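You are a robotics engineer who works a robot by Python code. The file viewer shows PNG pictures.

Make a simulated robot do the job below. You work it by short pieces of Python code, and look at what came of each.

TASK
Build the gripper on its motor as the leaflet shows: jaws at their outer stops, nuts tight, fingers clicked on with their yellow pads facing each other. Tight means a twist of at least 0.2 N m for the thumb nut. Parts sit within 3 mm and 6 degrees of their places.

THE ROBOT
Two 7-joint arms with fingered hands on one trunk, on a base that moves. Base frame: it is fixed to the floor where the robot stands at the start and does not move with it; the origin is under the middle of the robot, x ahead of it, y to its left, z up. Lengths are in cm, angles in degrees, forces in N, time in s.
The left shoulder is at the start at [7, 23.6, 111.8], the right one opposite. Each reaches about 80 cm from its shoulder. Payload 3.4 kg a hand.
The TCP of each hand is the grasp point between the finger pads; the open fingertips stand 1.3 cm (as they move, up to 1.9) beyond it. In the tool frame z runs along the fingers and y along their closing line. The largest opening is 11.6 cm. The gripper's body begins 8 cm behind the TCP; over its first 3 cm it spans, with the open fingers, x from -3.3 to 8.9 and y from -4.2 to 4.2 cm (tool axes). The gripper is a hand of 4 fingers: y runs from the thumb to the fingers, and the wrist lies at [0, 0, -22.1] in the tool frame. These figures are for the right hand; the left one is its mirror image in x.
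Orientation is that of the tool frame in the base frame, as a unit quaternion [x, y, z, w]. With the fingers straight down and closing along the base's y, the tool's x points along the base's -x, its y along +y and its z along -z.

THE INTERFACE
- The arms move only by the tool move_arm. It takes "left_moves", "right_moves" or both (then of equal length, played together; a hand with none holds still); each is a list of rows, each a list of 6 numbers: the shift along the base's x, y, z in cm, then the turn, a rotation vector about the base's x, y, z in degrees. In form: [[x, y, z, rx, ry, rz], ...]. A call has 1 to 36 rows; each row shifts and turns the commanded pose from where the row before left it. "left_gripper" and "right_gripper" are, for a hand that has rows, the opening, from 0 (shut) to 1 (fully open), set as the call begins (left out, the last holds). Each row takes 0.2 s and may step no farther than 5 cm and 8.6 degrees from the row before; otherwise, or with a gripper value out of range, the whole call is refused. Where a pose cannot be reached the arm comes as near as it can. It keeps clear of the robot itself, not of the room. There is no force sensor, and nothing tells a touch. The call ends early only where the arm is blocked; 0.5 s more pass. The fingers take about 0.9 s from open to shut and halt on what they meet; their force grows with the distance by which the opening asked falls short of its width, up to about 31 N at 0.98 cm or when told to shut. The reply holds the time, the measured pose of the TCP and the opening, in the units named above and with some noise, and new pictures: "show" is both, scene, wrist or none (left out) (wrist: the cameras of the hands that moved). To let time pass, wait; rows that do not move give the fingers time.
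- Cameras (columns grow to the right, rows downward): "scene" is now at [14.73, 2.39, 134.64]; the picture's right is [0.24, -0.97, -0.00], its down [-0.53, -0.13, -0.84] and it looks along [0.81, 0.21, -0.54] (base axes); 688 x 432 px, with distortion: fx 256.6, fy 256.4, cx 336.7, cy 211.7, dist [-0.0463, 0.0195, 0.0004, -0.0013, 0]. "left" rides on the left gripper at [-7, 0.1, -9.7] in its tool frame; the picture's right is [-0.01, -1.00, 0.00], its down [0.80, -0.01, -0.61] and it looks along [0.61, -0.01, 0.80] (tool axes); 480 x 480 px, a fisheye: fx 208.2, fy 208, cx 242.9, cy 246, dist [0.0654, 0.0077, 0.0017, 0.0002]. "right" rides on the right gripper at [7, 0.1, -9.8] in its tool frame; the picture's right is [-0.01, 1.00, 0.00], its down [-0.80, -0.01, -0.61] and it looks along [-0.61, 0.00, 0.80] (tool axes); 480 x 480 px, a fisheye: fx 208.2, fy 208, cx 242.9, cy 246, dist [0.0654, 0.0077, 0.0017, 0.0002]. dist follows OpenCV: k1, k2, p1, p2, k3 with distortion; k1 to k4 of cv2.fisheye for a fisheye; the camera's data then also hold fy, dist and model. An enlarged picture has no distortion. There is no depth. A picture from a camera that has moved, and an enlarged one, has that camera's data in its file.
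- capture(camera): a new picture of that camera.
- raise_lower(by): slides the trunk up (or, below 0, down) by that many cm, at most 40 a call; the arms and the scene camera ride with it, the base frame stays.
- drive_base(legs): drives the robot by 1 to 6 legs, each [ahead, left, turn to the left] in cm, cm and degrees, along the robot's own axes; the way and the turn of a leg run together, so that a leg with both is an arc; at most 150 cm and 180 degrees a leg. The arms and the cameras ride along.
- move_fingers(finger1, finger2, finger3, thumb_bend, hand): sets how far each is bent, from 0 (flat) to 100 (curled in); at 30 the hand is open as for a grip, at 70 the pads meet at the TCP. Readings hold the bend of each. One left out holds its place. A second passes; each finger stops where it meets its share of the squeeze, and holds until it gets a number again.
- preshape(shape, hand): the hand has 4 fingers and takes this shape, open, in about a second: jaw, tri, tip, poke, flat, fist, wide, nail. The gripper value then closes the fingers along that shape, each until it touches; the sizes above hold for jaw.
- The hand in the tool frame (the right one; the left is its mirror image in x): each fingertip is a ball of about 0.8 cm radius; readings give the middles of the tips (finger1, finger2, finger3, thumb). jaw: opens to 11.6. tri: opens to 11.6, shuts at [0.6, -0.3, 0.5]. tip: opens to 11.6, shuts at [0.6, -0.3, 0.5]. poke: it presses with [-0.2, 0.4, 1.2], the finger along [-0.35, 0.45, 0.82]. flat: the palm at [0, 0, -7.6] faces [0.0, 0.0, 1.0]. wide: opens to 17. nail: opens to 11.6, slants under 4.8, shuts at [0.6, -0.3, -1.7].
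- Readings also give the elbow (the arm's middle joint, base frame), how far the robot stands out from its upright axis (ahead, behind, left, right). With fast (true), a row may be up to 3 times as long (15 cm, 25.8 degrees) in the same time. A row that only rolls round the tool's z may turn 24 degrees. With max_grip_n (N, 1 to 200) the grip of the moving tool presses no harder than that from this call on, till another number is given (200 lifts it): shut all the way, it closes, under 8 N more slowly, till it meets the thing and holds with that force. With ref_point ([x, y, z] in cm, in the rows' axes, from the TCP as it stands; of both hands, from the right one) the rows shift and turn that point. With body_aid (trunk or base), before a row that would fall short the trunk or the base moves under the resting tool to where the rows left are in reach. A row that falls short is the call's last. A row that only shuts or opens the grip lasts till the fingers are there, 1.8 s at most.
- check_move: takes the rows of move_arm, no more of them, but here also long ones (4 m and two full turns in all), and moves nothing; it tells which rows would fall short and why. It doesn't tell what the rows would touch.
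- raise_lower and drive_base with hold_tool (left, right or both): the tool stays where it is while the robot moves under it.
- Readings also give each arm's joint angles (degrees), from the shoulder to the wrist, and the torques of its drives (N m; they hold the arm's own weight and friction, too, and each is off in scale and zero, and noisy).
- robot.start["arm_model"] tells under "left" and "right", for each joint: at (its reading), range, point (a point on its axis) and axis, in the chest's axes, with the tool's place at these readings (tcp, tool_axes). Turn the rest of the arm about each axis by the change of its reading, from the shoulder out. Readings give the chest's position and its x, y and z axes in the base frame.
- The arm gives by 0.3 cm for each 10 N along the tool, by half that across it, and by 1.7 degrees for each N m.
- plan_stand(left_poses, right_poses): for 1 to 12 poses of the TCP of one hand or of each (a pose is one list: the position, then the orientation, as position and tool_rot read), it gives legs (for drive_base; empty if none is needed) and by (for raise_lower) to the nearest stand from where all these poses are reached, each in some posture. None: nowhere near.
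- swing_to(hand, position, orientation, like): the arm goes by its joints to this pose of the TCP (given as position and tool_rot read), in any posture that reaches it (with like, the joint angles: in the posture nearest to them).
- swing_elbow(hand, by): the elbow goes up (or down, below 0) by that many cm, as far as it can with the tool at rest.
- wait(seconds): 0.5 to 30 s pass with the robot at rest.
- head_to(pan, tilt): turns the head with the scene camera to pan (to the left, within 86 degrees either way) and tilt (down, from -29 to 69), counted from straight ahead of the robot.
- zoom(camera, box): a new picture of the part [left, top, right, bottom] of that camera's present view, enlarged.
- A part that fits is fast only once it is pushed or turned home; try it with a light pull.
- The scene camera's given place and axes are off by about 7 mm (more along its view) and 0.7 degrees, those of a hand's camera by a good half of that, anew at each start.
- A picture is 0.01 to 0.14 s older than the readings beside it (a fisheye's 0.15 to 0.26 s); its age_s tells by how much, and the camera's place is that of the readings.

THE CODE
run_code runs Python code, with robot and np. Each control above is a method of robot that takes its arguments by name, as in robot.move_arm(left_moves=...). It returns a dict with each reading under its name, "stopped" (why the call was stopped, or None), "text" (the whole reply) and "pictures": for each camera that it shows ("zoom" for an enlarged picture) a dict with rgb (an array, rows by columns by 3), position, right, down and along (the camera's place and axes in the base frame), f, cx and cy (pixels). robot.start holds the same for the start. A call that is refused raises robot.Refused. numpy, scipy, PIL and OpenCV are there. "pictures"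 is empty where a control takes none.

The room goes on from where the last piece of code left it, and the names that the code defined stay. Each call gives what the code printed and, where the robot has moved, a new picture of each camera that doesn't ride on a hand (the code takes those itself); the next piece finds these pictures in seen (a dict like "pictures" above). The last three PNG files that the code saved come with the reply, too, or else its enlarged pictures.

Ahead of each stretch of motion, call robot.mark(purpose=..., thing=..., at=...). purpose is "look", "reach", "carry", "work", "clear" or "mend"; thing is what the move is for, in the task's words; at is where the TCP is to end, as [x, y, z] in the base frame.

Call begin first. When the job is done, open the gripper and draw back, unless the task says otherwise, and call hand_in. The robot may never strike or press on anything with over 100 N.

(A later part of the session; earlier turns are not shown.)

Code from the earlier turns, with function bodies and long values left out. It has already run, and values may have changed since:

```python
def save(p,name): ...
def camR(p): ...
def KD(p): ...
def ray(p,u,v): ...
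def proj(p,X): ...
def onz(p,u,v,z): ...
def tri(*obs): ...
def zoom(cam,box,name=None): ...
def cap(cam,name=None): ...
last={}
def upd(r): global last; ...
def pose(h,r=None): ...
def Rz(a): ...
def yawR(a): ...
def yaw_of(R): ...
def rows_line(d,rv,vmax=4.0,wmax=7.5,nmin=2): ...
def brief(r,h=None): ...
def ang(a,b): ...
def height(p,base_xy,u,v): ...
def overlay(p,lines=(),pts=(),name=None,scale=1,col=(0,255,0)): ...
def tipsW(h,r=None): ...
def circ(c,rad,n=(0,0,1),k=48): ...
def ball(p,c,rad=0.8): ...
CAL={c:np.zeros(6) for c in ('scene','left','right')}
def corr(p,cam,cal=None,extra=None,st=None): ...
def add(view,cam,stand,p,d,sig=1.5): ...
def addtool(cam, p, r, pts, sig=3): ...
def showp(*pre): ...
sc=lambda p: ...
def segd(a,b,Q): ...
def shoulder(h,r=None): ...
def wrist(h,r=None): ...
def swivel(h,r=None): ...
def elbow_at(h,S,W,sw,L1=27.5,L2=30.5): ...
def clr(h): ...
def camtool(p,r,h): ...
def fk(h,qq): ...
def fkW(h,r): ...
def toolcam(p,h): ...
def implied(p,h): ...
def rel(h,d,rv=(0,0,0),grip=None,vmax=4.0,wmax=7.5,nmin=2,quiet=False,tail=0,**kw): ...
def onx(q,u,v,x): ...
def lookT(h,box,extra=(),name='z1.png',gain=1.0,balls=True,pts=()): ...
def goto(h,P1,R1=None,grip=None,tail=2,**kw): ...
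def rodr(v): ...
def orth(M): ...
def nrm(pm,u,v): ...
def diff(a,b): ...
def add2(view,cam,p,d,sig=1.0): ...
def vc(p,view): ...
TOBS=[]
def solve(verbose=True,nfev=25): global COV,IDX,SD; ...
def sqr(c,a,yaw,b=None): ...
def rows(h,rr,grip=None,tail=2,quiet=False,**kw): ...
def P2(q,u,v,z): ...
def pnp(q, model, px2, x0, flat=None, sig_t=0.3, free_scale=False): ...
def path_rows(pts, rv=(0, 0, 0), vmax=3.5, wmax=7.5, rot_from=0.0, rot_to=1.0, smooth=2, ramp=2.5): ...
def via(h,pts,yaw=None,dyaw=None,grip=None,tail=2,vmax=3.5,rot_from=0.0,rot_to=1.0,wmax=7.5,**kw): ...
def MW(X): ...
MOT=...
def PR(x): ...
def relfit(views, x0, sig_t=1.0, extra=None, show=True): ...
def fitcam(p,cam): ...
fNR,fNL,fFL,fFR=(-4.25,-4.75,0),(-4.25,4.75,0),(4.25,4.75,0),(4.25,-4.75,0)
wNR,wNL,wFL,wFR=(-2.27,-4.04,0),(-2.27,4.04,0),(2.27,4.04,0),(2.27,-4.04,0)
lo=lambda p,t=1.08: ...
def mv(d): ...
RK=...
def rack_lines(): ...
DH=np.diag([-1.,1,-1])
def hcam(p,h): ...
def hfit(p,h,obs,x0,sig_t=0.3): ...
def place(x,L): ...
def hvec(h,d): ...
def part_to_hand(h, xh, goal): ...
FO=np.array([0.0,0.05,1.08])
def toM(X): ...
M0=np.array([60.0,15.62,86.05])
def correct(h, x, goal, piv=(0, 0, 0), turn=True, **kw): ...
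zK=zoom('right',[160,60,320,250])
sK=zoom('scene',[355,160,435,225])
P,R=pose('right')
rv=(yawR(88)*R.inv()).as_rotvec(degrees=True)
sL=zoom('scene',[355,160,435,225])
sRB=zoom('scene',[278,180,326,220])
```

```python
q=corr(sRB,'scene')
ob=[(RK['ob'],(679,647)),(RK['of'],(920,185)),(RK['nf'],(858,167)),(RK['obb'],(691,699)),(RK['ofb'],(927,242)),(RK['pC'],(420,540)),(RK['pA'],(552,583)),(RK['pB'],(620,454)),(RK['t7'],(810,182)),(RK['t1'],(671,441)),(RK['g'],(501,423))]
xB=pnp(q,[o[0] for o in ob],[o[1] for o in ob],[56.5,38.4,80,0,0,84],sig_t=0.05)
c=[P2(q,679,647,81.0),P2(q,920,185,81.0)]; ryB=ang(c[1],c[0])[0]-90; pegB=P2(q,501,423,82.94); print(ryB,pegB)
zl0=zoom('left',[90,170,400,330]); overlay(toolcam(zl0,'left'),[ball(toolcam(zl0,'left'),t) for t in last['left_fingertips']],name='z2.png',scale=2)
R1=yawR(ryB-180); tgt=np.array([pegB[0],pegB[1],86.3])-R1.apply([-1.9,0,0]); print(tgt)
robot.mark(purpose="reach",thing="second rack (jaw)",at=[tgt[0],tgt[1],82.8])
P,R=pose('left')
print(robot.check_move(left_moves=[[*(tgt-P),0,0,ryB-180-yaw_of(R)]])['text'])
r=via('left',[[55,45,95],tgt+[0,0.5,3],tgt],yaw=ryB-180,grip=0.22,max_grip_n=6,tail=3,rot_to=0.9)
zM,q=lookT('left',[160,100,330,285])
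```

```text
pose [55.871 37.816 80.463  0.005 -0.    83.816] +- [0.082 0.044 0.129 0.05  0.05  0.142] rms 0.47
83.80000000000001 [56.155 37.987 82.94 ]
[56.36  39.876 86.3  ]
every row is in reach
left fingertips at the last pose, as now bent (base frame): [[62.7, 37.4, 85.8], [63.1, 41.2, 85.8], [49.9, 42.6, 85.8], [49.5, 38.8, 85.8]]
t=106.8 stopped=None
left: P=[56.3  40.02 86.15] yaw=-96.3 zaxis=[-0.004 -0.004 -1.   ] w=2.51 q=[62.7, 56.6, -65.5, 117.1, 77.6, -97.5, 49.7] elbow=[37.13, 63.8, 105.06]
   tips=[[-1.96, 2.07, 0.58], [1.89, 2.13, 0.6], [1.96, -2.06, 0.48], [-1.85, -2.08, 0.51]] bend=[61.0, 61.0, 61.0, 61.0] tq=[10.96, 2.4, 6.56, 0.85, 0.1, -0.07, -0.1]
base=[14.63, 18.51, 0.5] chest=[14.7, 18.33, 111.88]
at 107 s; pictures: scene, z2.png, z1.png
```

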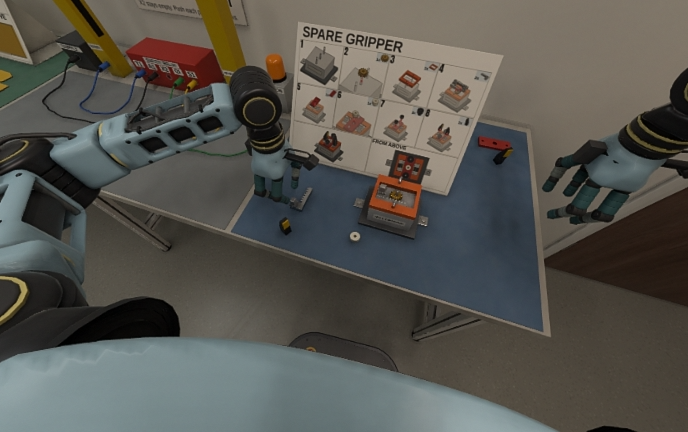

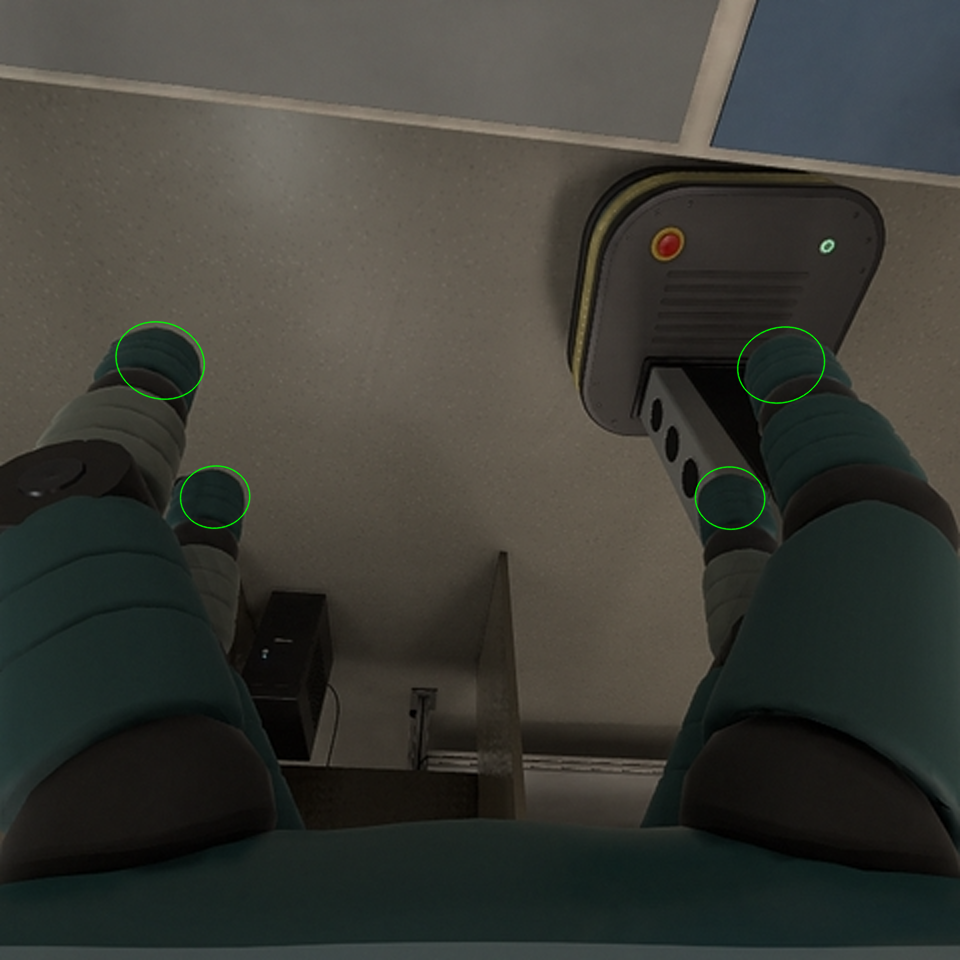

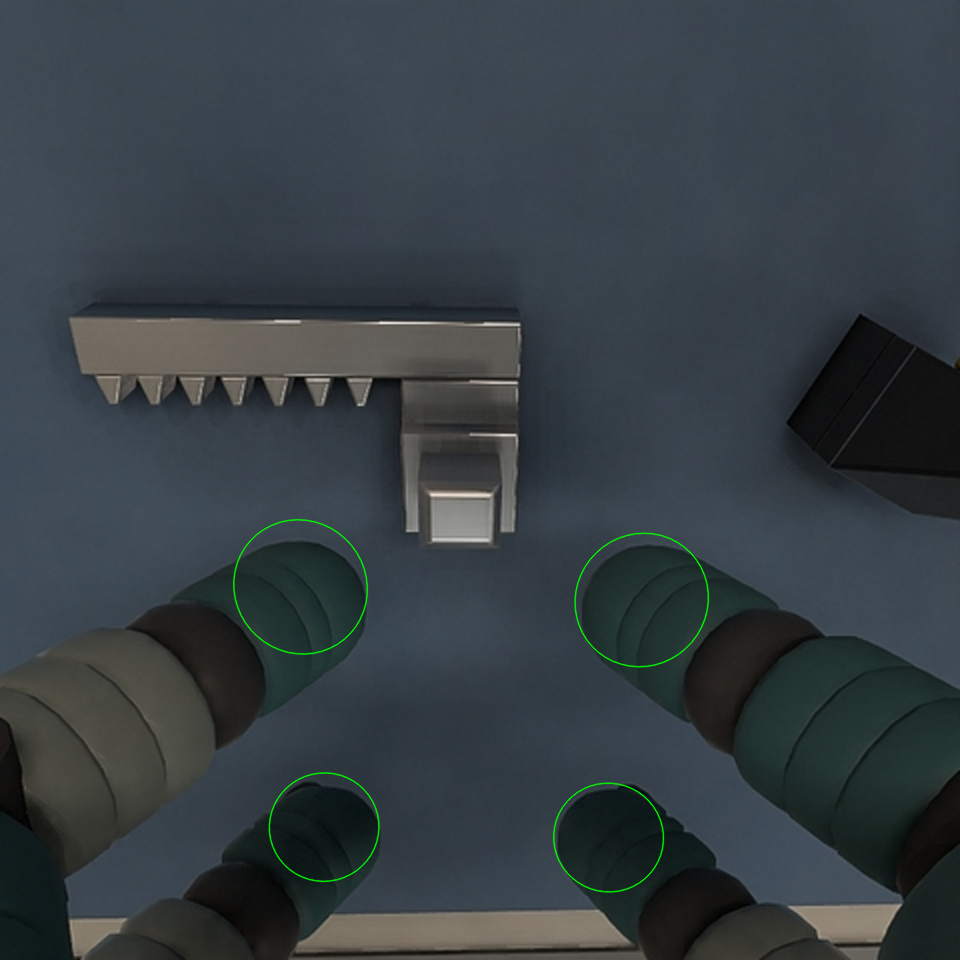

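```python
pm={k:v for k,v in zM.items() if k!='rgb'}
for t,u,v in [((-1.9,2.075,0.5),301.4,604.6),((-1.9,-2.075,0.5),645.6,608.6),((1.9,2.075,0.5),326.5,837.5),((1.9,-2.075,0.5),610.5,840.5)]: TOBS.append(('left',pm,t,u/2-.25,v/2-.25,1.5))
pm={k:v for k,v in zl0.items() if k!='rgb'}
for t,u,v in [((-1.9,6.6,0.5),159,365),((-1.9,-6.6,0.5),785,370),((1.9,6.6,0.5),215,500),((1.9,-6.6,0.5),729,502)]: TOBS.append(('left',pm,t,u/2-.25,v/2-.25,1.5))
keep=(CAL['right'].copy(),CAL['scene'].copy()); solve(); CAL['right'],CAL['scene']=keep
x=hfit(zM,'left',[(RK['of'],(69,318)),(RK['nf'],(83,373)),(RK['ob'],(521,323)),(RK['t7'],(113,403)),(RK['t4'],(237,404)),(RK['t1'],(361,405)),(RK['pB'],(401,434)),(RK['pA'],(518,435)),(RK['pC'],(515,532)),(RK['pD'],(406,531)),(RK['g'],(461,519)),(RK['ofb'],(95,303))],[1.9,0,-6.2,0,0,180])
q=hcam(zM,'left'); overlay(q,place(x,rack_lines())+[ball(q,DH@t) for t in last['left_fingertips']],name='z1.png',scale=2)
```

```text
cost 13.6 n 134
scene [ 0.08   0.182 -0.574 -0.114  0.014  0.249] +- [0.245 0.259 0.278 0.238 0.233 0.206]
left [-0.019 -0.072  0.162 -0.141  0.085  0.009] +- [0.069 0.065 0.061 0.293 0.291 0.205]
right [0.349 0.271 0.447 0.115 0.086 0.13 ] +- [0.067 0.065 0.107 0.252 0.251 0.219]
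pose [  1.956   0.172  -5.993   0.015  -0.009 179.856] +- [0.019 0.014 0.052 0.278 0.287 0.196] rms 0.45
at 107 s; pictures: z1.png
```

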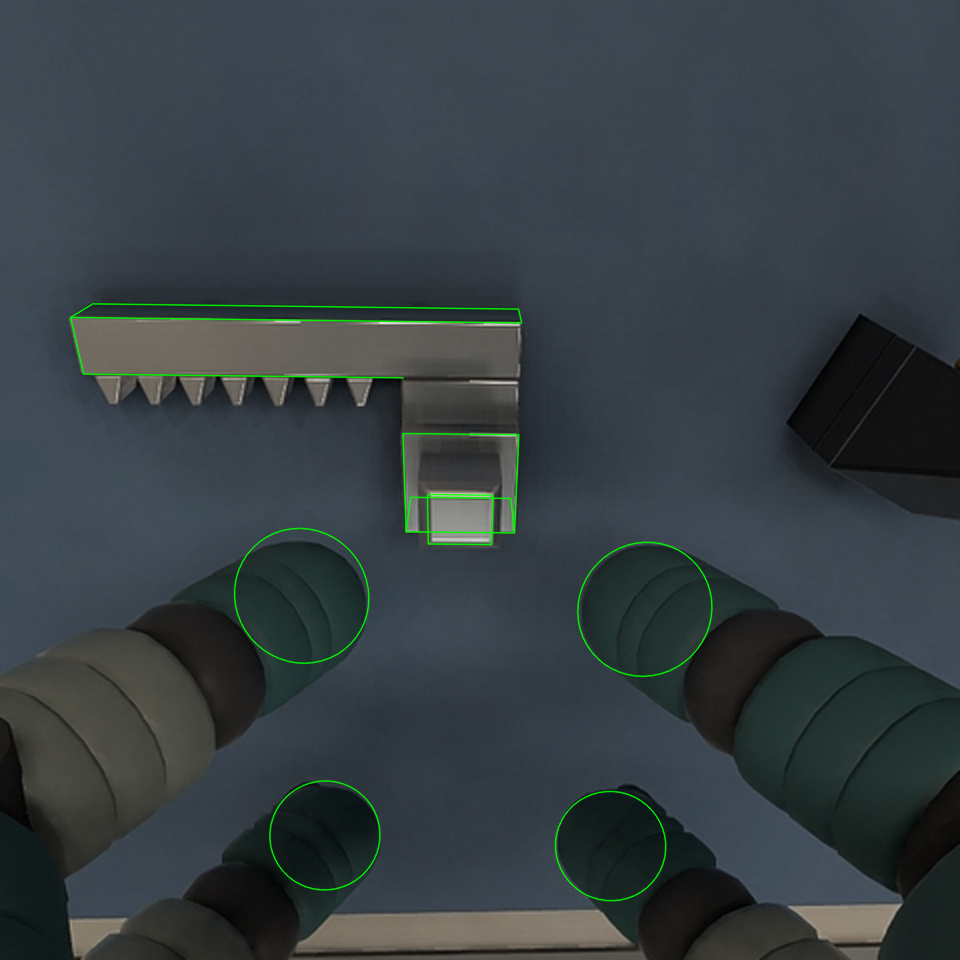

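```python
r=rel('left',hvec('left',[0.13,0.17,0])+[0,0,-3.24],vmax=1.0,tail=2)
zM1,q=lookT('left',[160,100,330,285],name='z2.png')
```

```text
t=108.2 stopped=None
left: P=[56.36 39.79 83.06] yaw=-96.3 zaxis=[ 0.  0. -1.] w=2.51 q=[59.5, 55.9, -67.6, 115.8, 73.4, -93.9, 49.2] elbow=[36.74, 63.38, 104.13]
   tips=[[-1.96, 2.07, 0.58], [1.89, 2.13, 0.6], [1.96, -2.06, 0.48], [-1.85, -2.08, 0.51]] bend=[61.0, 61.0, 61.0, 61.0] tq=[9.71, 2.76, 6.47, 1.74, 0.02, -0.03, -0.05]
base=[14.63, 18.51, 0.5] chest=[14.7, 18.33, 111.88]
at 108 s; pictures: scene, z2.png
```

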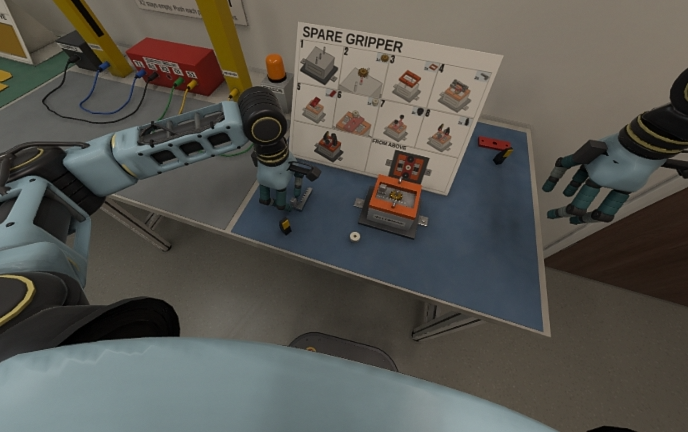

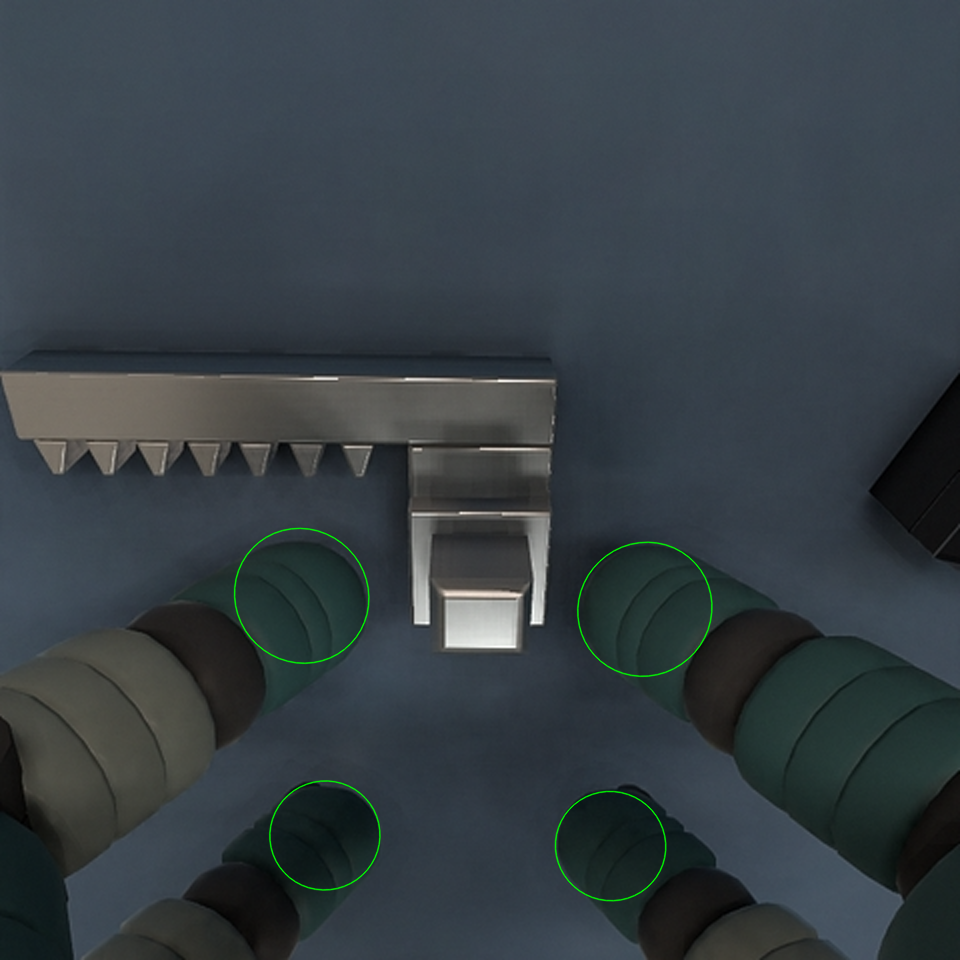

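```python
x=hfit(zM1,'left',[(RK['of'],(1,372)),(RK['nf'],(17,438)),(RK['ob'],(557,380)),(RK['t7'],(58,473)),(RK['t4'],(209,474)),(RK['t1'],(359,476)),(RK['pB'],(411,513)),(RK['pA'],(550,513)),(RK['pC'],(545,625)),(RK['pD'],(415,624)),(RK['g'],(481,622)),(RK['ofb'],(33,351))],[1.9,0,-2.8,0,0,180])
if x[2]<-2.85 or abs(x[0]-1.82)>0.12: r=rel('left',hvec('left',[x[0]-1.82,x[1],0])+[0,0,min(0,x[2]+2.74)],quiet=True)
r=rows('left',[[0]*6],grip=0.0,tail=0,max_grip_n=6)
r=rows('left',[[0]*6]*3,tail=0,max_grip_n=22)
robot.mark(purpose="carry",thing="second rack (jaw)",at=[57.9,12.7,88.8])
r=rel('left',[0,0,2.0],vmax=0.8,tail=2)
zM2=zoom('left',[140,100,310,270]); overlay(zM2,name='z1.png',scale=2)
```

```text
pose [  1.963  -0.093  -2.854  -0.044  -0.022 179.758] +- [0.017 0.011 0.037 0.265 0.281 0.181] rms 0.49
t=110.4 stopped=None
left: P=[56.4  39.68 82.84] yaw=-96.3 zaxis=[ 0.003 -0.    -1.   ] w=0.62 q=[59.3, 55.7, -67.8, 115.9, 73.1, -93.7, 49.5] elbow=[36.89, 63.17, 103.73]
   tips=[[-1.89, 1.16, 0.37], [1.86, 0.58, 0.39], [1.82, -0.58, 0.34], [-1.93, -1.15, 0.48]] bend=[67.0, 71.0, 71.0, 67.0] tq=[10.53, 1.72, 6.21, 1.5, 0.05, -0.07, -0.05]
base=[14.63, 18.51, 0.5] chest=[14.71, 18.34, 111.88]
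t=111.1 stopped=None
left: P=[56.4  39.67 82.85] yaw=-96.3 zaxis=[ 0.003 -0.    -1.   ] w=0.69 q=[59.3, 55.7, -67.8, 115.9, 73.1, -93.7, 49.5] elbow=[36.89, 63.17, 103.73]
   tips=[[-1.94, 1.11, 0.42], [1.96, 0.5, 0.32], [1.9, -0.52, 0.35], [-1.87, -1.09, 0.42]] bend=[68.0, 72.0, 72.0, 67.0] tq=[10.37, 2.49, 6.58, 1.53, 0.04, 0.0, -0.07]
base=[14.63, 18.51, 0.5] chest=[14.71, 18.34, 111.88]
t=112.4 stopped=None
left: P=[56.44 39.71 84.85] yaw=-96.3 zaxis=[ 0.003 -0.    -1.   ] w=0.71 q=[61.1, 55.9, -66.1, 116.7, 75.4, -96.3, 49.8] elbow=[36.91, 63.57, 104.47]
   tips=[[-1.94, 1.11, 0.42], [1.96, 0.5, 0.32], [1.9, -0.52, 0.35], [-1.94, -1.06, 0.28]] bend=[68.0, 72.0, 72.0, 67.0] tq=[10.96, 1.46, 6.98, 1.43, 0.01, -0.05, -0.06]
base=[14.63, 18.51, 0.5] chest=[14.71, 18.34, 111.88]
at 112 s; pictures: scene, z1.png
```

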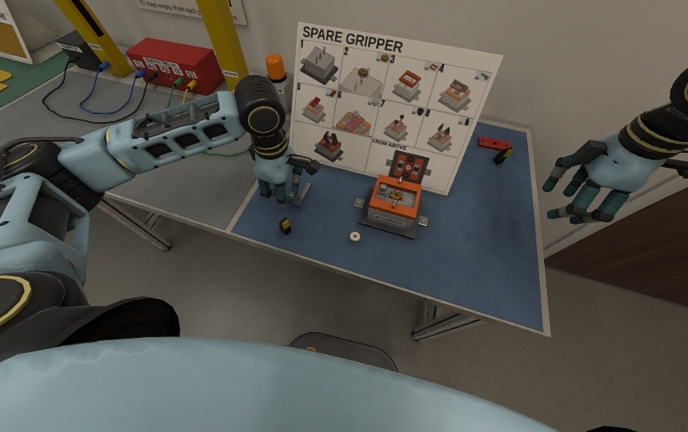

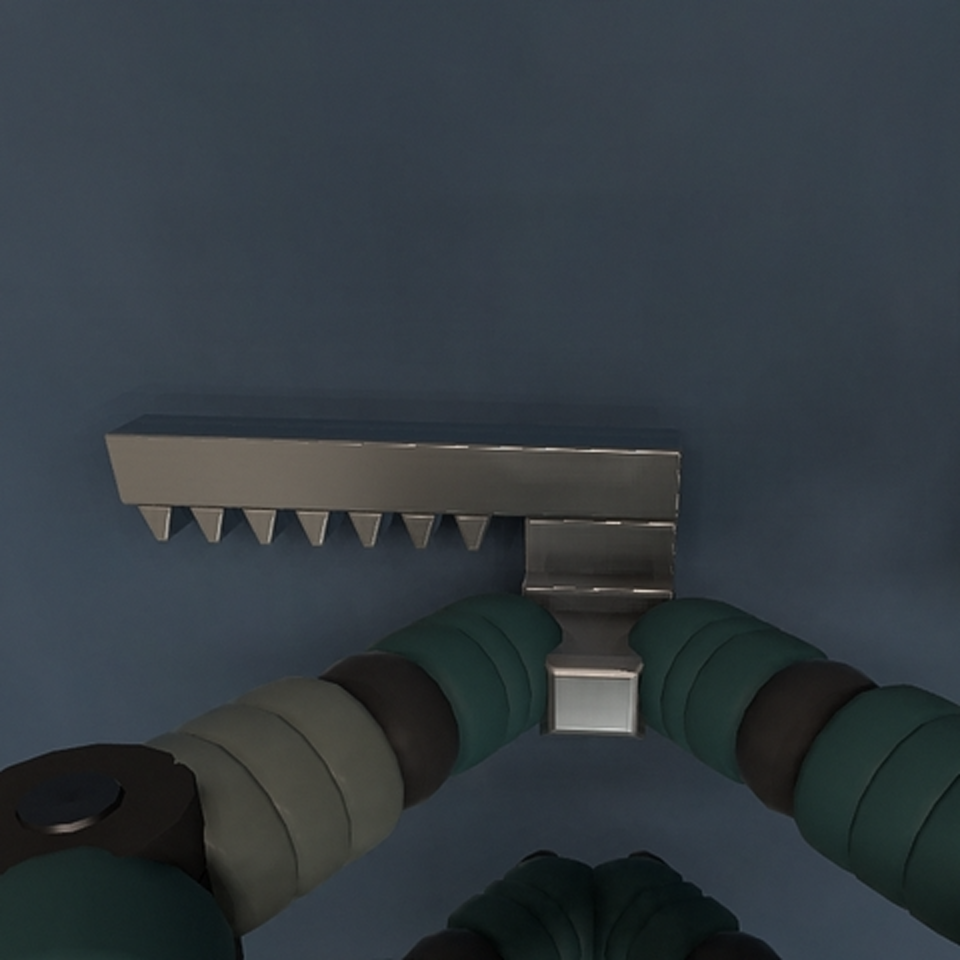

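```python
xh=hfit(zM2,'left',[(RK['of'],(105,435)),(RK['nf'],(123,502)),(RK['ob'],(681,452)),(RK['t7'],(162,541)),(RK['t4'],(318,545)),(RK['t1'],(472,549)),(RK['pB'],(523,587)),(RK['pA'],(675,591)),(RK['g'],(594,704)),(RK['ofb'],(143,415)),(RK['obb'],(678,430))],[1.85,0,-2.7,0,0,180],sig_t=5)
tP,tR=part_to_hand('left',xh,np.array([0,-3.08,4.0,0,0,180.])); print(tP,yaw_of(tR),tR.apply([0,0,1]))
P,R=pose('left'); rv=(tR*R.inv()).as_rotvec(degrees=True); print(rv)
print(robot.check_move(left_moves=[[*(tP-P),*rv]])['text'])
```

```text
pose [  1.635  -0.075  -2.611   2.345  -2.175 179.497] +- [0.023 0.015 0.068 0.485 0.8   0.227] rms 0.41
[58.026 12.641 92.597] -4.041911373495408 [ 0.041  0.038 -0.998]
[-0.343 -3.433 92.299]
every row is in reach
left fingertips at the last pose, as now bent (base frame): [[60.0, 13.6, 92.4], [56.1, 13.3, 92.3], [56.1, 12.3, 92.3], [59.8, 11.4, 92.4]]
at 112 s; pictures: scene
```

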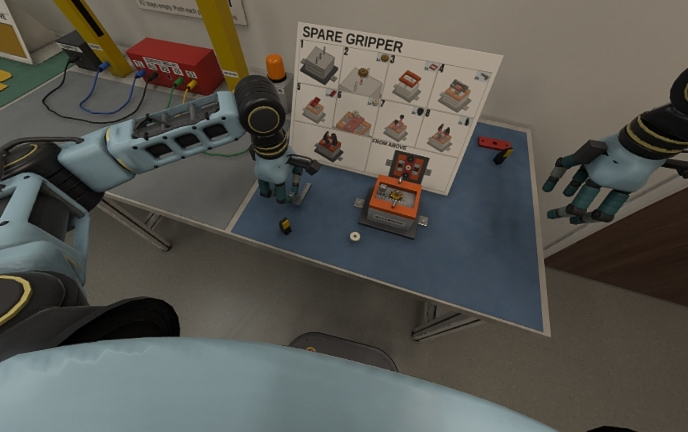

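```python
r=rows('left',path_rows(np.array([[56.5,38,91],[57.3,29,94.5],[58,15,94],tP])-P,rv,vmax=3,rot_from=0.05),tail=3)
zN=zoom('left',[130,90,320,280]); overlay(zN,name='z1.png',scale=2)
sN=zoom('scene',[355,160,435,225]); overlay(sN,name='z2.png',scale=2)
```

```text
t=116.1 stopped=None
left: P=[57.84 12.54 92.51] yaw=-4.2 zaxis=[ 0.039  0.037 -0.999] w=0.71 q=[85.9, 3.3, -81.0, 84.5, 82.3, -99.8, 165.6] elbow=[48.62, 41.14, 110.57]
   tips=[[-1.94, 1.11, 0.42], [1.96, 0.5, 0.32], [1.9, -0.52, 0.35], [-1.94, -1.06, 0.28]] bend=[68.0, 72.0, 72.0, 67.0] tq=[13.8, 0.03, 7.06, 0.84, -0.11, -0.02, -0.07]
base=[14.63, 18.51, 0.5] chest=[14.79, 18.32, 112.39]
at 116 s; pictures: scene, z1.png, z2.png
```

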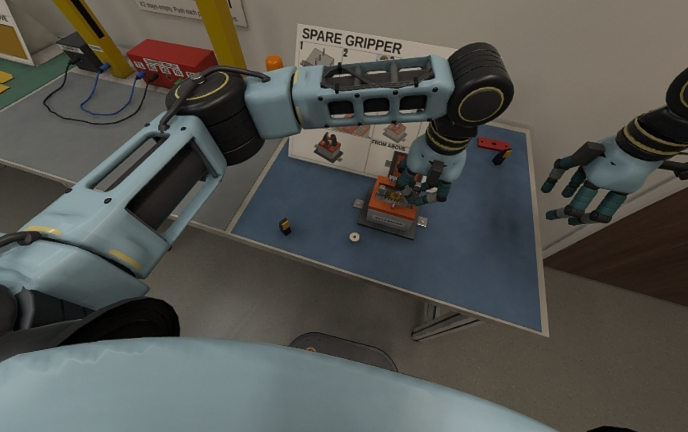

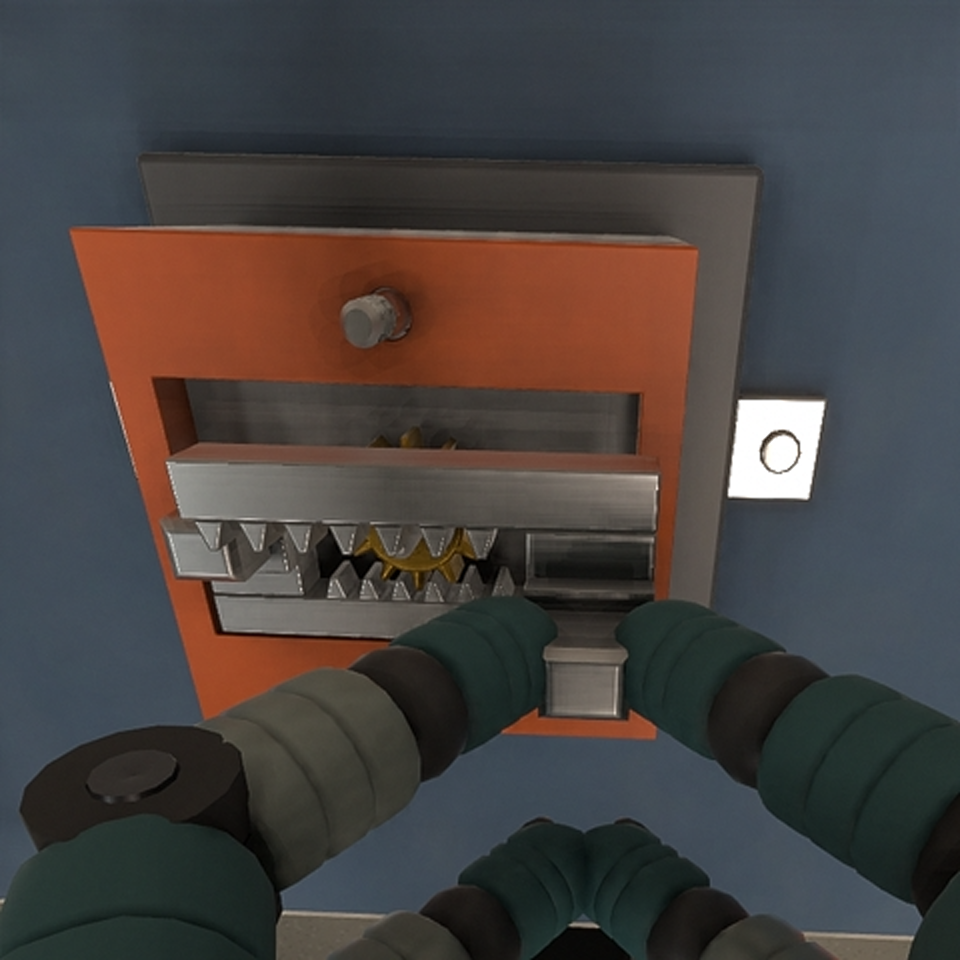

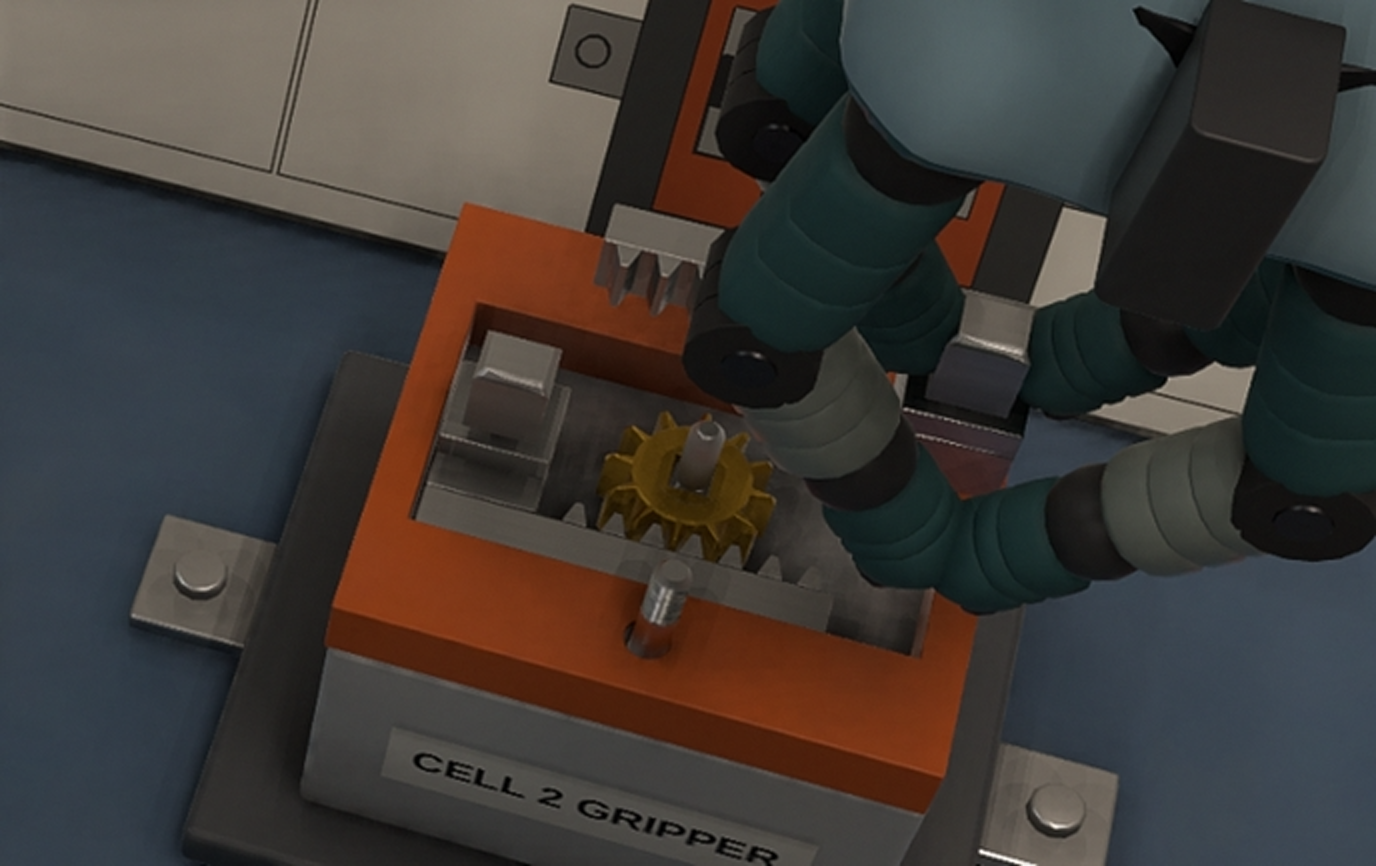

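```python
def setFO(o):
    global FO; FO=np.array(o,float)
    for k,v in dict(fNR=fNR,fNL=fNL,fFL=fFL,fFR=fFR,wNR=wNR,wNL=wNL,wFL=wFL,wFR=wFR).items(): MOT[k]=tuple(FO+v); MOT[k+'b']=tuple(FO+v-[0,0,1.08])
setFO([-0.06,0.04,1.08])
SC_M=[('fNL',(332,607)),('fNR',(943,777)),('fFL',(464,203)),('wNL',(410,519)),('wNR',(921,657)),('wFL',(476,303)),('studN',(675,573)),('shaft',(708,431))]
RKH=[(RK['of'],(167,462)),(RK['ob'],(659,475)),(RK['nf'],(181,518)),(RK['t7'],(214,550)),(RK['t4'],(346,555)),(RK['t1'],(480,558)),(RK['g'],(584,688)),(RK['ofb'],(199,443)),(RK['obb'],(657,459))]
x=relfit([(zN,'left',[('fFL',(70,228)),('fFR',(698,249)),('wFL',(152,377)),('wFR',(644,393)),('wNL',(215,633)),('fNR',(656,739)),('studF',(358,327))],RKH),
 (sN,'scene',SC_M,[(RK['of'],(613,204)),(RK['nf'],(604,238)),(RK['t7'],(623,266)),(RK['t6'],(667,276)),(RK['g'],(995,320)),(RK['pC'],(1021,436)),(RK['nfb'],(594,281))])],[0,-3.1,4,0,0,180],sig_t=5)
q=fitcam(zN,'left'); print('pinion far tooth',toM(P2(q,415,427,M0[2]+0.0)))
```

```text
left res(2x px) [[0, 3], [-1, 0], [1, 1], [-3, 0], [2, 2], [-1, -1], [1, -5], [-1, -3], [1, -1], [-1, 0], [-1, 0], [1, -1], [1, 1], [0, 2], [-1, 1], [0, -1]]
scene res(2x px) [[1, 0], [0, -1], [0, 2], [-1, 1], [-2, 1], [1, 1], [-1, -4], [2, -5], [2, 0], [0, 3], [0, -1], [-3, -1], [1, 0], [0, 1], [-1, 2]]
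part [ -0.39   -3.333   3.822   0.261  -1.824 180.147] +- [0.027 0.016 0.036 0.364 0.704 0.219]
cams [ 0.099  0.015  0.194 -0.192  0.164 -0.333  0.019 -0.085  0.367 -0.129  0.019 -0.08 ]
pinion far tooth [1.375 0.022 0.   ]
at 116 s; pictures: none, as the robot has not moved
```

```python
r=correct('left',x,[FO[0]-0.02,FO[1]-3.1,1.4,0,0,180],vmax=0.8,tail=3)
zN=zoom('left',[130,90,320,280]); overlay(zN,name='z1.png',scale=2)
sN=zoom('scene',[355,160,435,225]); overlay(sN,name='z2.png',scale=2)
```

```text
d [ 0.247  0.246 -2.471] rv [ 0.12  -1.838 -0.147]
t=117.8 stopped=None
left: P=[58.22 12.71 90.17] yaw=-4.1 zaxis=[ 0.071  0.037 -0.997] w=0.71 q=[83.8, 4.4, -83.3, 86.3, 78.8, -97.2, 166.2] elbow=[48.7, 41.32, 109.43]
   tips=[[-1.94, 1.11, 0.42], [1.96, 0.5, 0.32], [1.9, -0.52, 0.35], [-1.94, -1.06, 0.28]] bend=[68.0, 72.0, 72.0, 67.0] tq=[13.71, -0.55, 7.4, 0.62, -0.11, -0.1, -0.06]
base=[14.63, 18.51, 0.5] chest=[14.79, 18.31, 112.39]
at 118 s; pictures: scene, z1.png, z2.png
```

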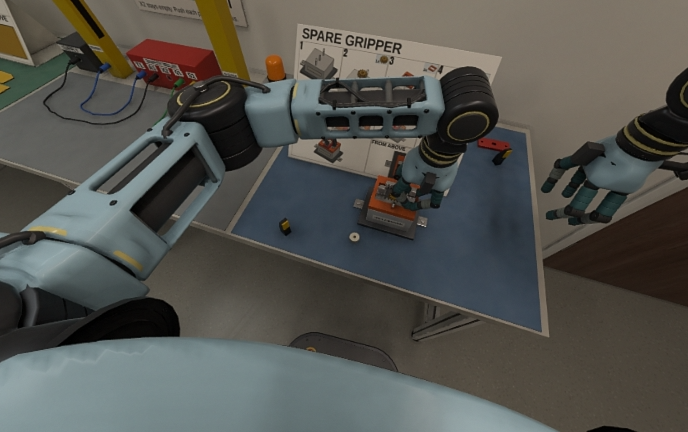

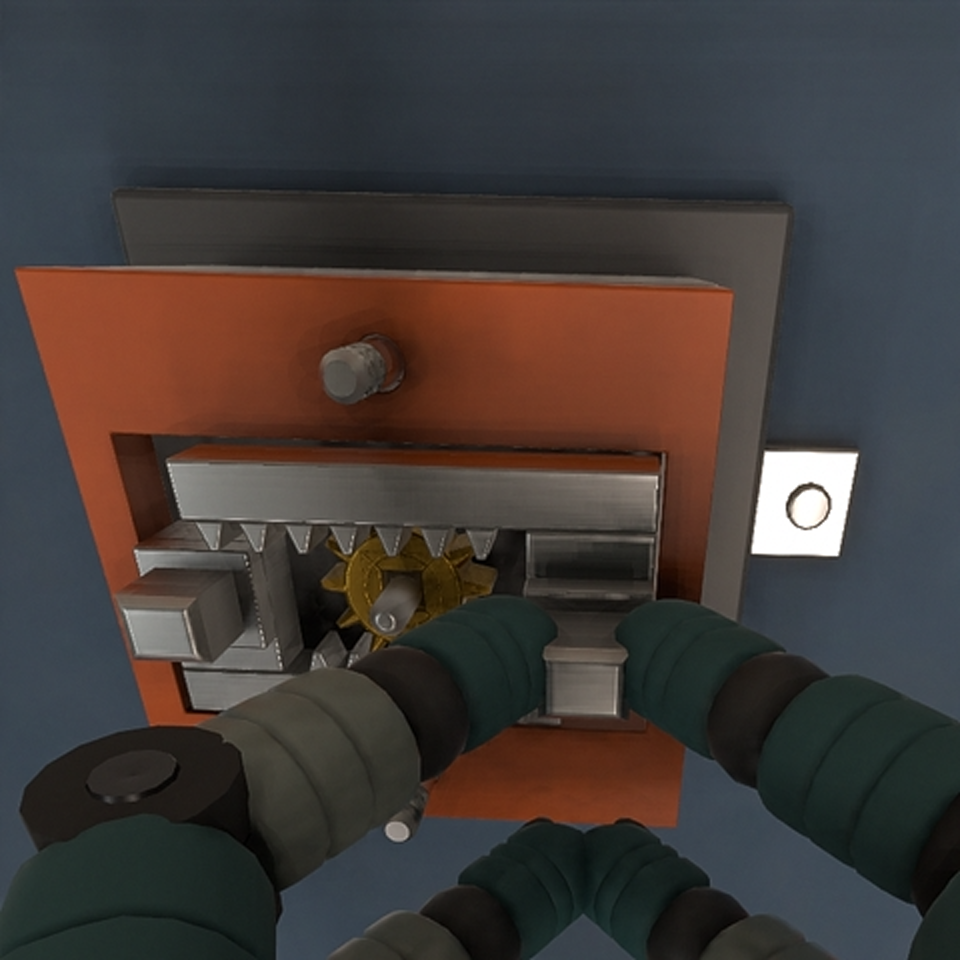

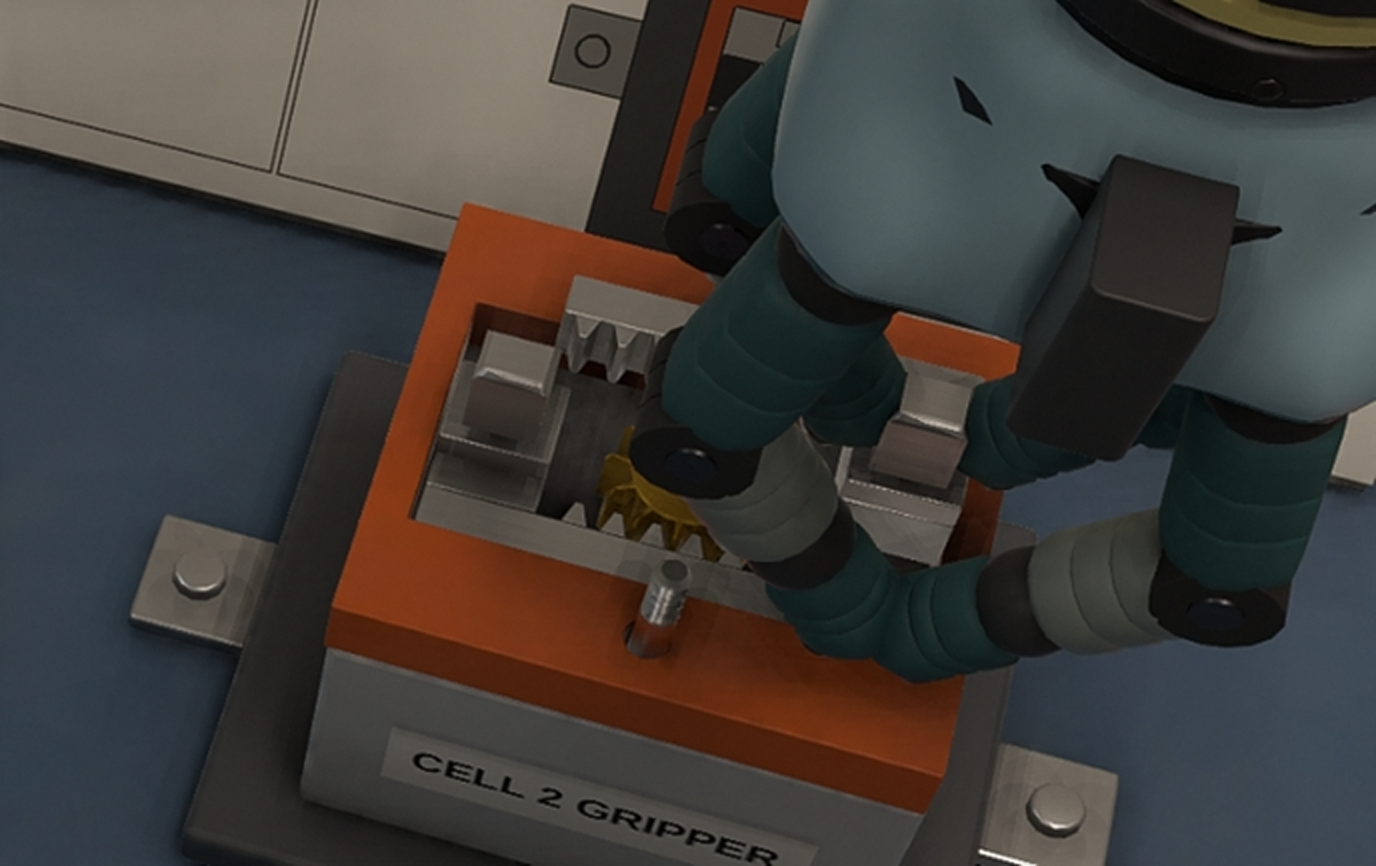

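```python
setFO([0,0.04,1.08])
x=relfit([(zN,'left',[('fFL',(15,268)),('fFR',(734,290)),('wFL',(110,433)),('wFR',(667,452)),('wNL',(183,712)),('fNR',(676,827)),('wNR',(646,731)),('studF',(339,380)),('shaft',(385,622)),('studN',(398,830))],RKH),
 (sN,'scene',SC_M,[(RK['of'],(574,275)),(RK['nf'],(565,308)),(RK['t7'],(583,337)),(RK['t6'],(626,347)),(RK['g'],(937,392)),(RK['pC'],(962,508)),(RK['nfb'],(555,349))])],[0,-3.1,1.4,0,0,180],sig_t=5)
print([x[:3]+PR(x)@RK[k]-[FO[0],FO[1],0] for k in ('obb','ofb','t3','t4')])
```

```text
left res(2x px) [[0, 2], [-2, 0], [1, 0], [-2, -1], [4, 0], [0, -1], [-1, 0], [2, -2], [0, 1], [-1, 3], [-1, -4], [1, -2], [-1, 0], [-1, 0], [1, 0], [1, 1], [0, 1], [0, 2], [1, 0]]
scene res(2x px) [[1, 0], [1, -1], [0, 1], [-1, 0], [-1, 0], [1, 0], [-2, -1], [1, -2], [2, 1], [0, 3], [0, -2], [-4, -2], [0, 4], [0, -2], [0, 1]]
part [  0.023  -3.021   1.475   0.036  -0.764 180.18 ] +- [0.024 0.014 0.034 0.374 0.689 0.213]
cams [-0.08  -0.031  0.285 -0.102  0.124 -0.266  0.031 -0.094  0.446 -0.093  0.033 -0.077]
[array([ 2.226, -3.924,  1.447]), array([2.205, 2.606, 1.442]), array([ 1.048, -0.283,  2.49 ]), array([1.046, 0.344, 2.489])]
at 118 s; pictures: none, as the robot has not moved
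```

```python
robot.mark(purpose="work",thing="second rack (jaw) into the frame at its outer stop",at=[58.15,12.7,88.7])
r=rows('left',[list(mv([-0.05,-0.02,-0.15])),[0,0,-0.15],[0,0,-0.12],[0,0,-0.1]],tail=2)
zN=zoom('left',[130,90,320,280]); overlay(zN,name='z1.png',scale=2)
sN=zoom('scene',[355,160,435,225]); overlay(sN,name='z2.png',scale=2)
```

```text
t=119.1 stopped=None
left: P=[58.17 12.92 89.78] yaw=-4.1 zaxis=[ 0.071  0.037 -0.997] w=0.71 q=[83.4, 4.4, -83.6, 86.3, 78.4, -96.8, 166.2] elbow=[48.49, 41.99, 109.44]
   tips=[[-1.94, 1.11, 0.42], [1.96, 0.5, 0.32], [1.9, -0.52, 0.35], [-1.89, -1.07, 0.45]] bend=[68.0, 72.0, 72.0, 67.0] tq=[13.54, -0.78, 7.25, 0.65, -0.15, -0.06, -0.1]
base=[14.63, 18.51, 0.5] chest=[14.79, 18.31, 112.39]
at 119 s; pictures: scene, z1.png, z2.png
```

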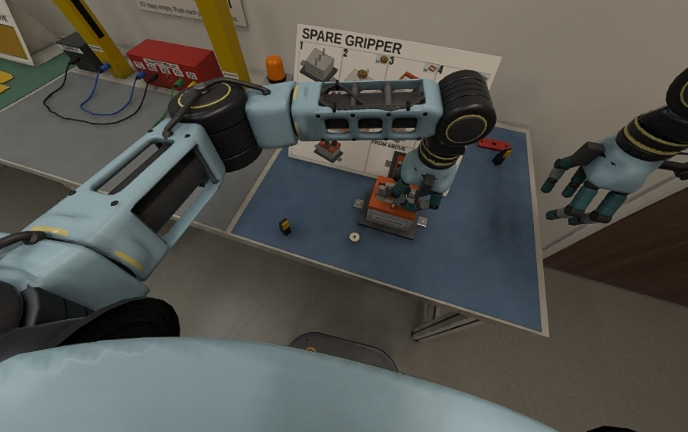

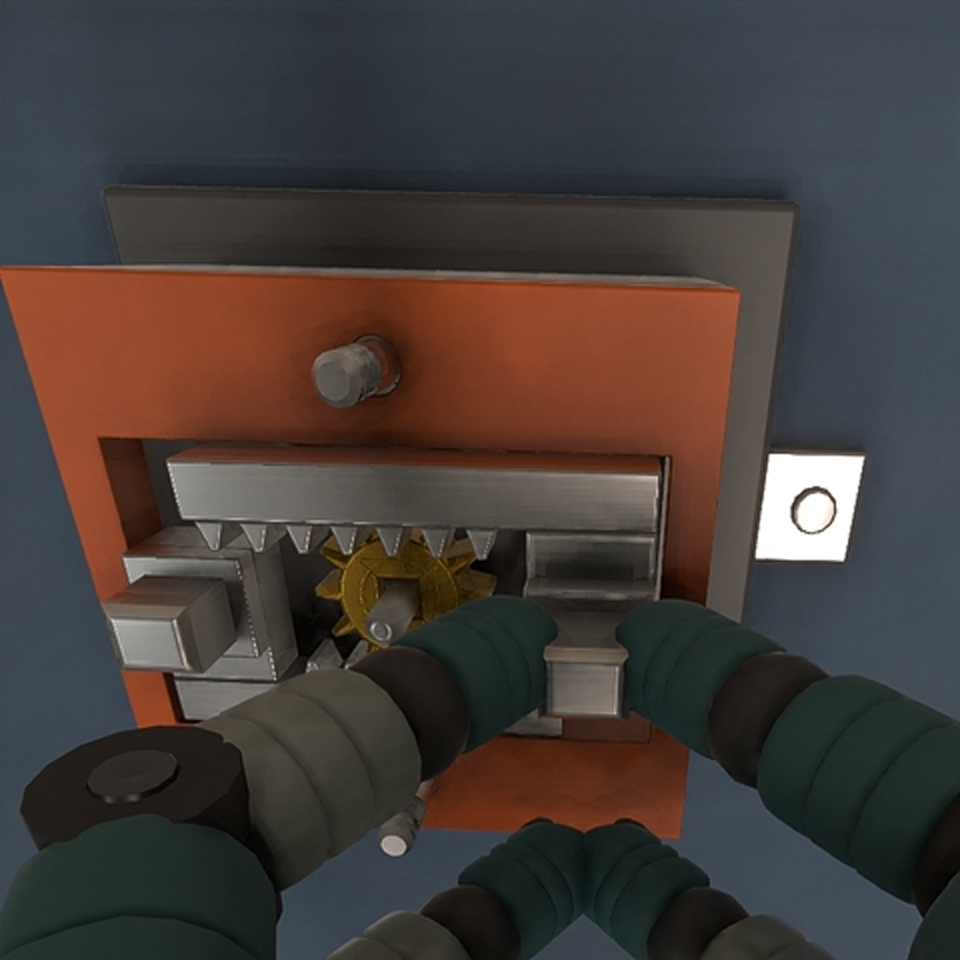

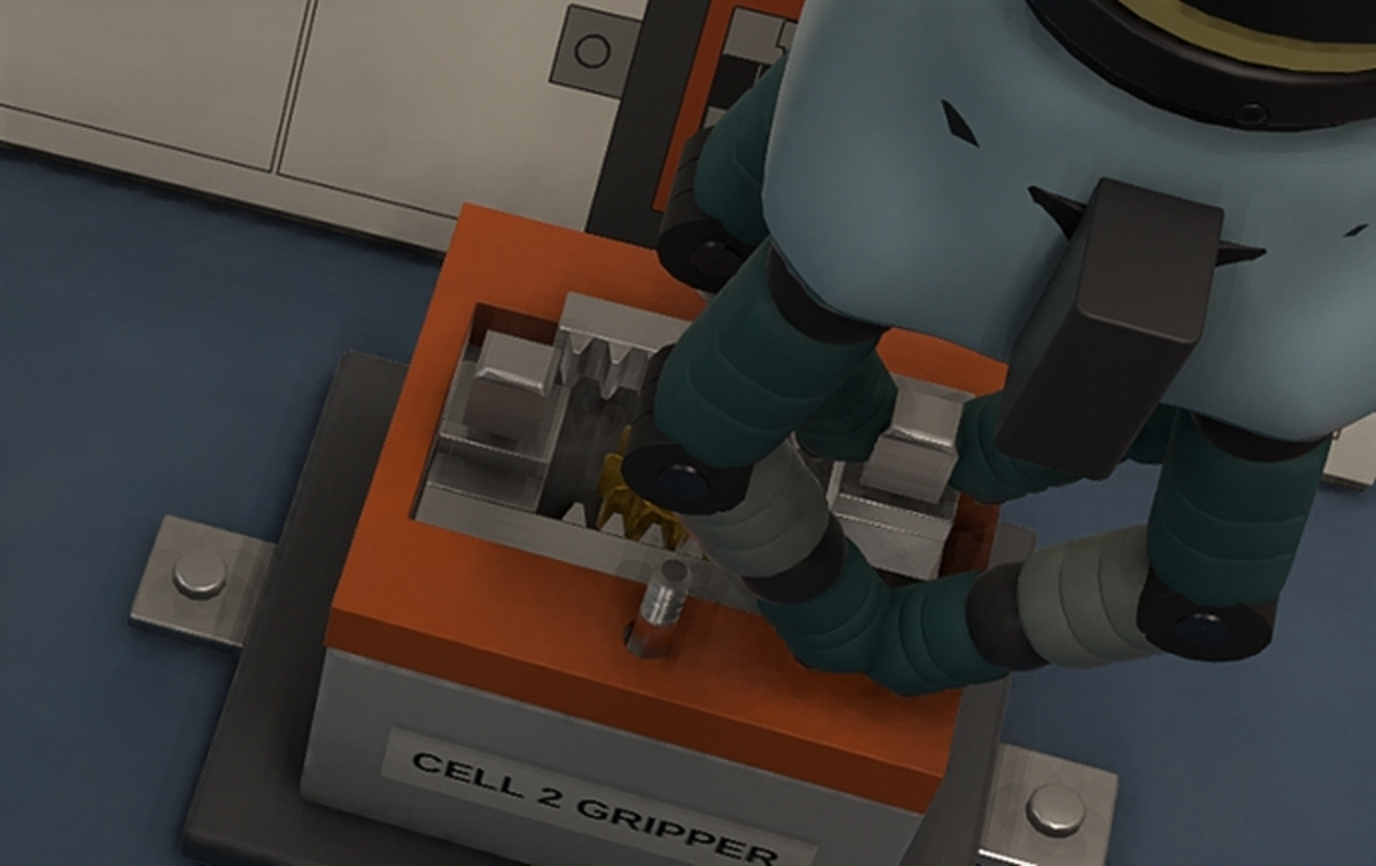

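```python
r=rows('left',[list(mv([0,-0.04,-0.13])),list(mv([0,-0.03,-0.15])),[0,0,-0.15],[0,0,-0.15],[0,0,-0.15],[0,0,-0.15],[0,0,-0.15]],tail=2)
zN=zoom('left',[130,90,320,280]); overlay(zN,name='z1.png',scale=2)
sN=zoom('scene',[355,160,435,225]); overlay(sN,name='z2.png',scale=2)
```

```text
t=121.0 stopped=None
left: P=[58.29 12.8  88.67] yaw=-4.1 zaxis=[ 0.071  0.037 -0.997] w=0.68 q=[82.4, 4.4, -84.3, 86.0, 77.5, -95.9, 166.1] elbow=[48.2, 41.59, 108.86]
   tips=[[-1.94, 1.11, 0.42], [1.96, 0.5, 0.32], [1.9, -0.52, 0.35], [-1.89, -1.07, 0.45]] bend=[68.0, 72.0, 72.0, 67.0] tq=[13.76, -1.67, 7.23, 0.78, -0.13, -0.07, -0.02]
base=[14.63, 18.51, 0.5] chest=[14.79, 18.31, 112.39]
at 121 s; pictures: scene, z1.png, z2.png
```

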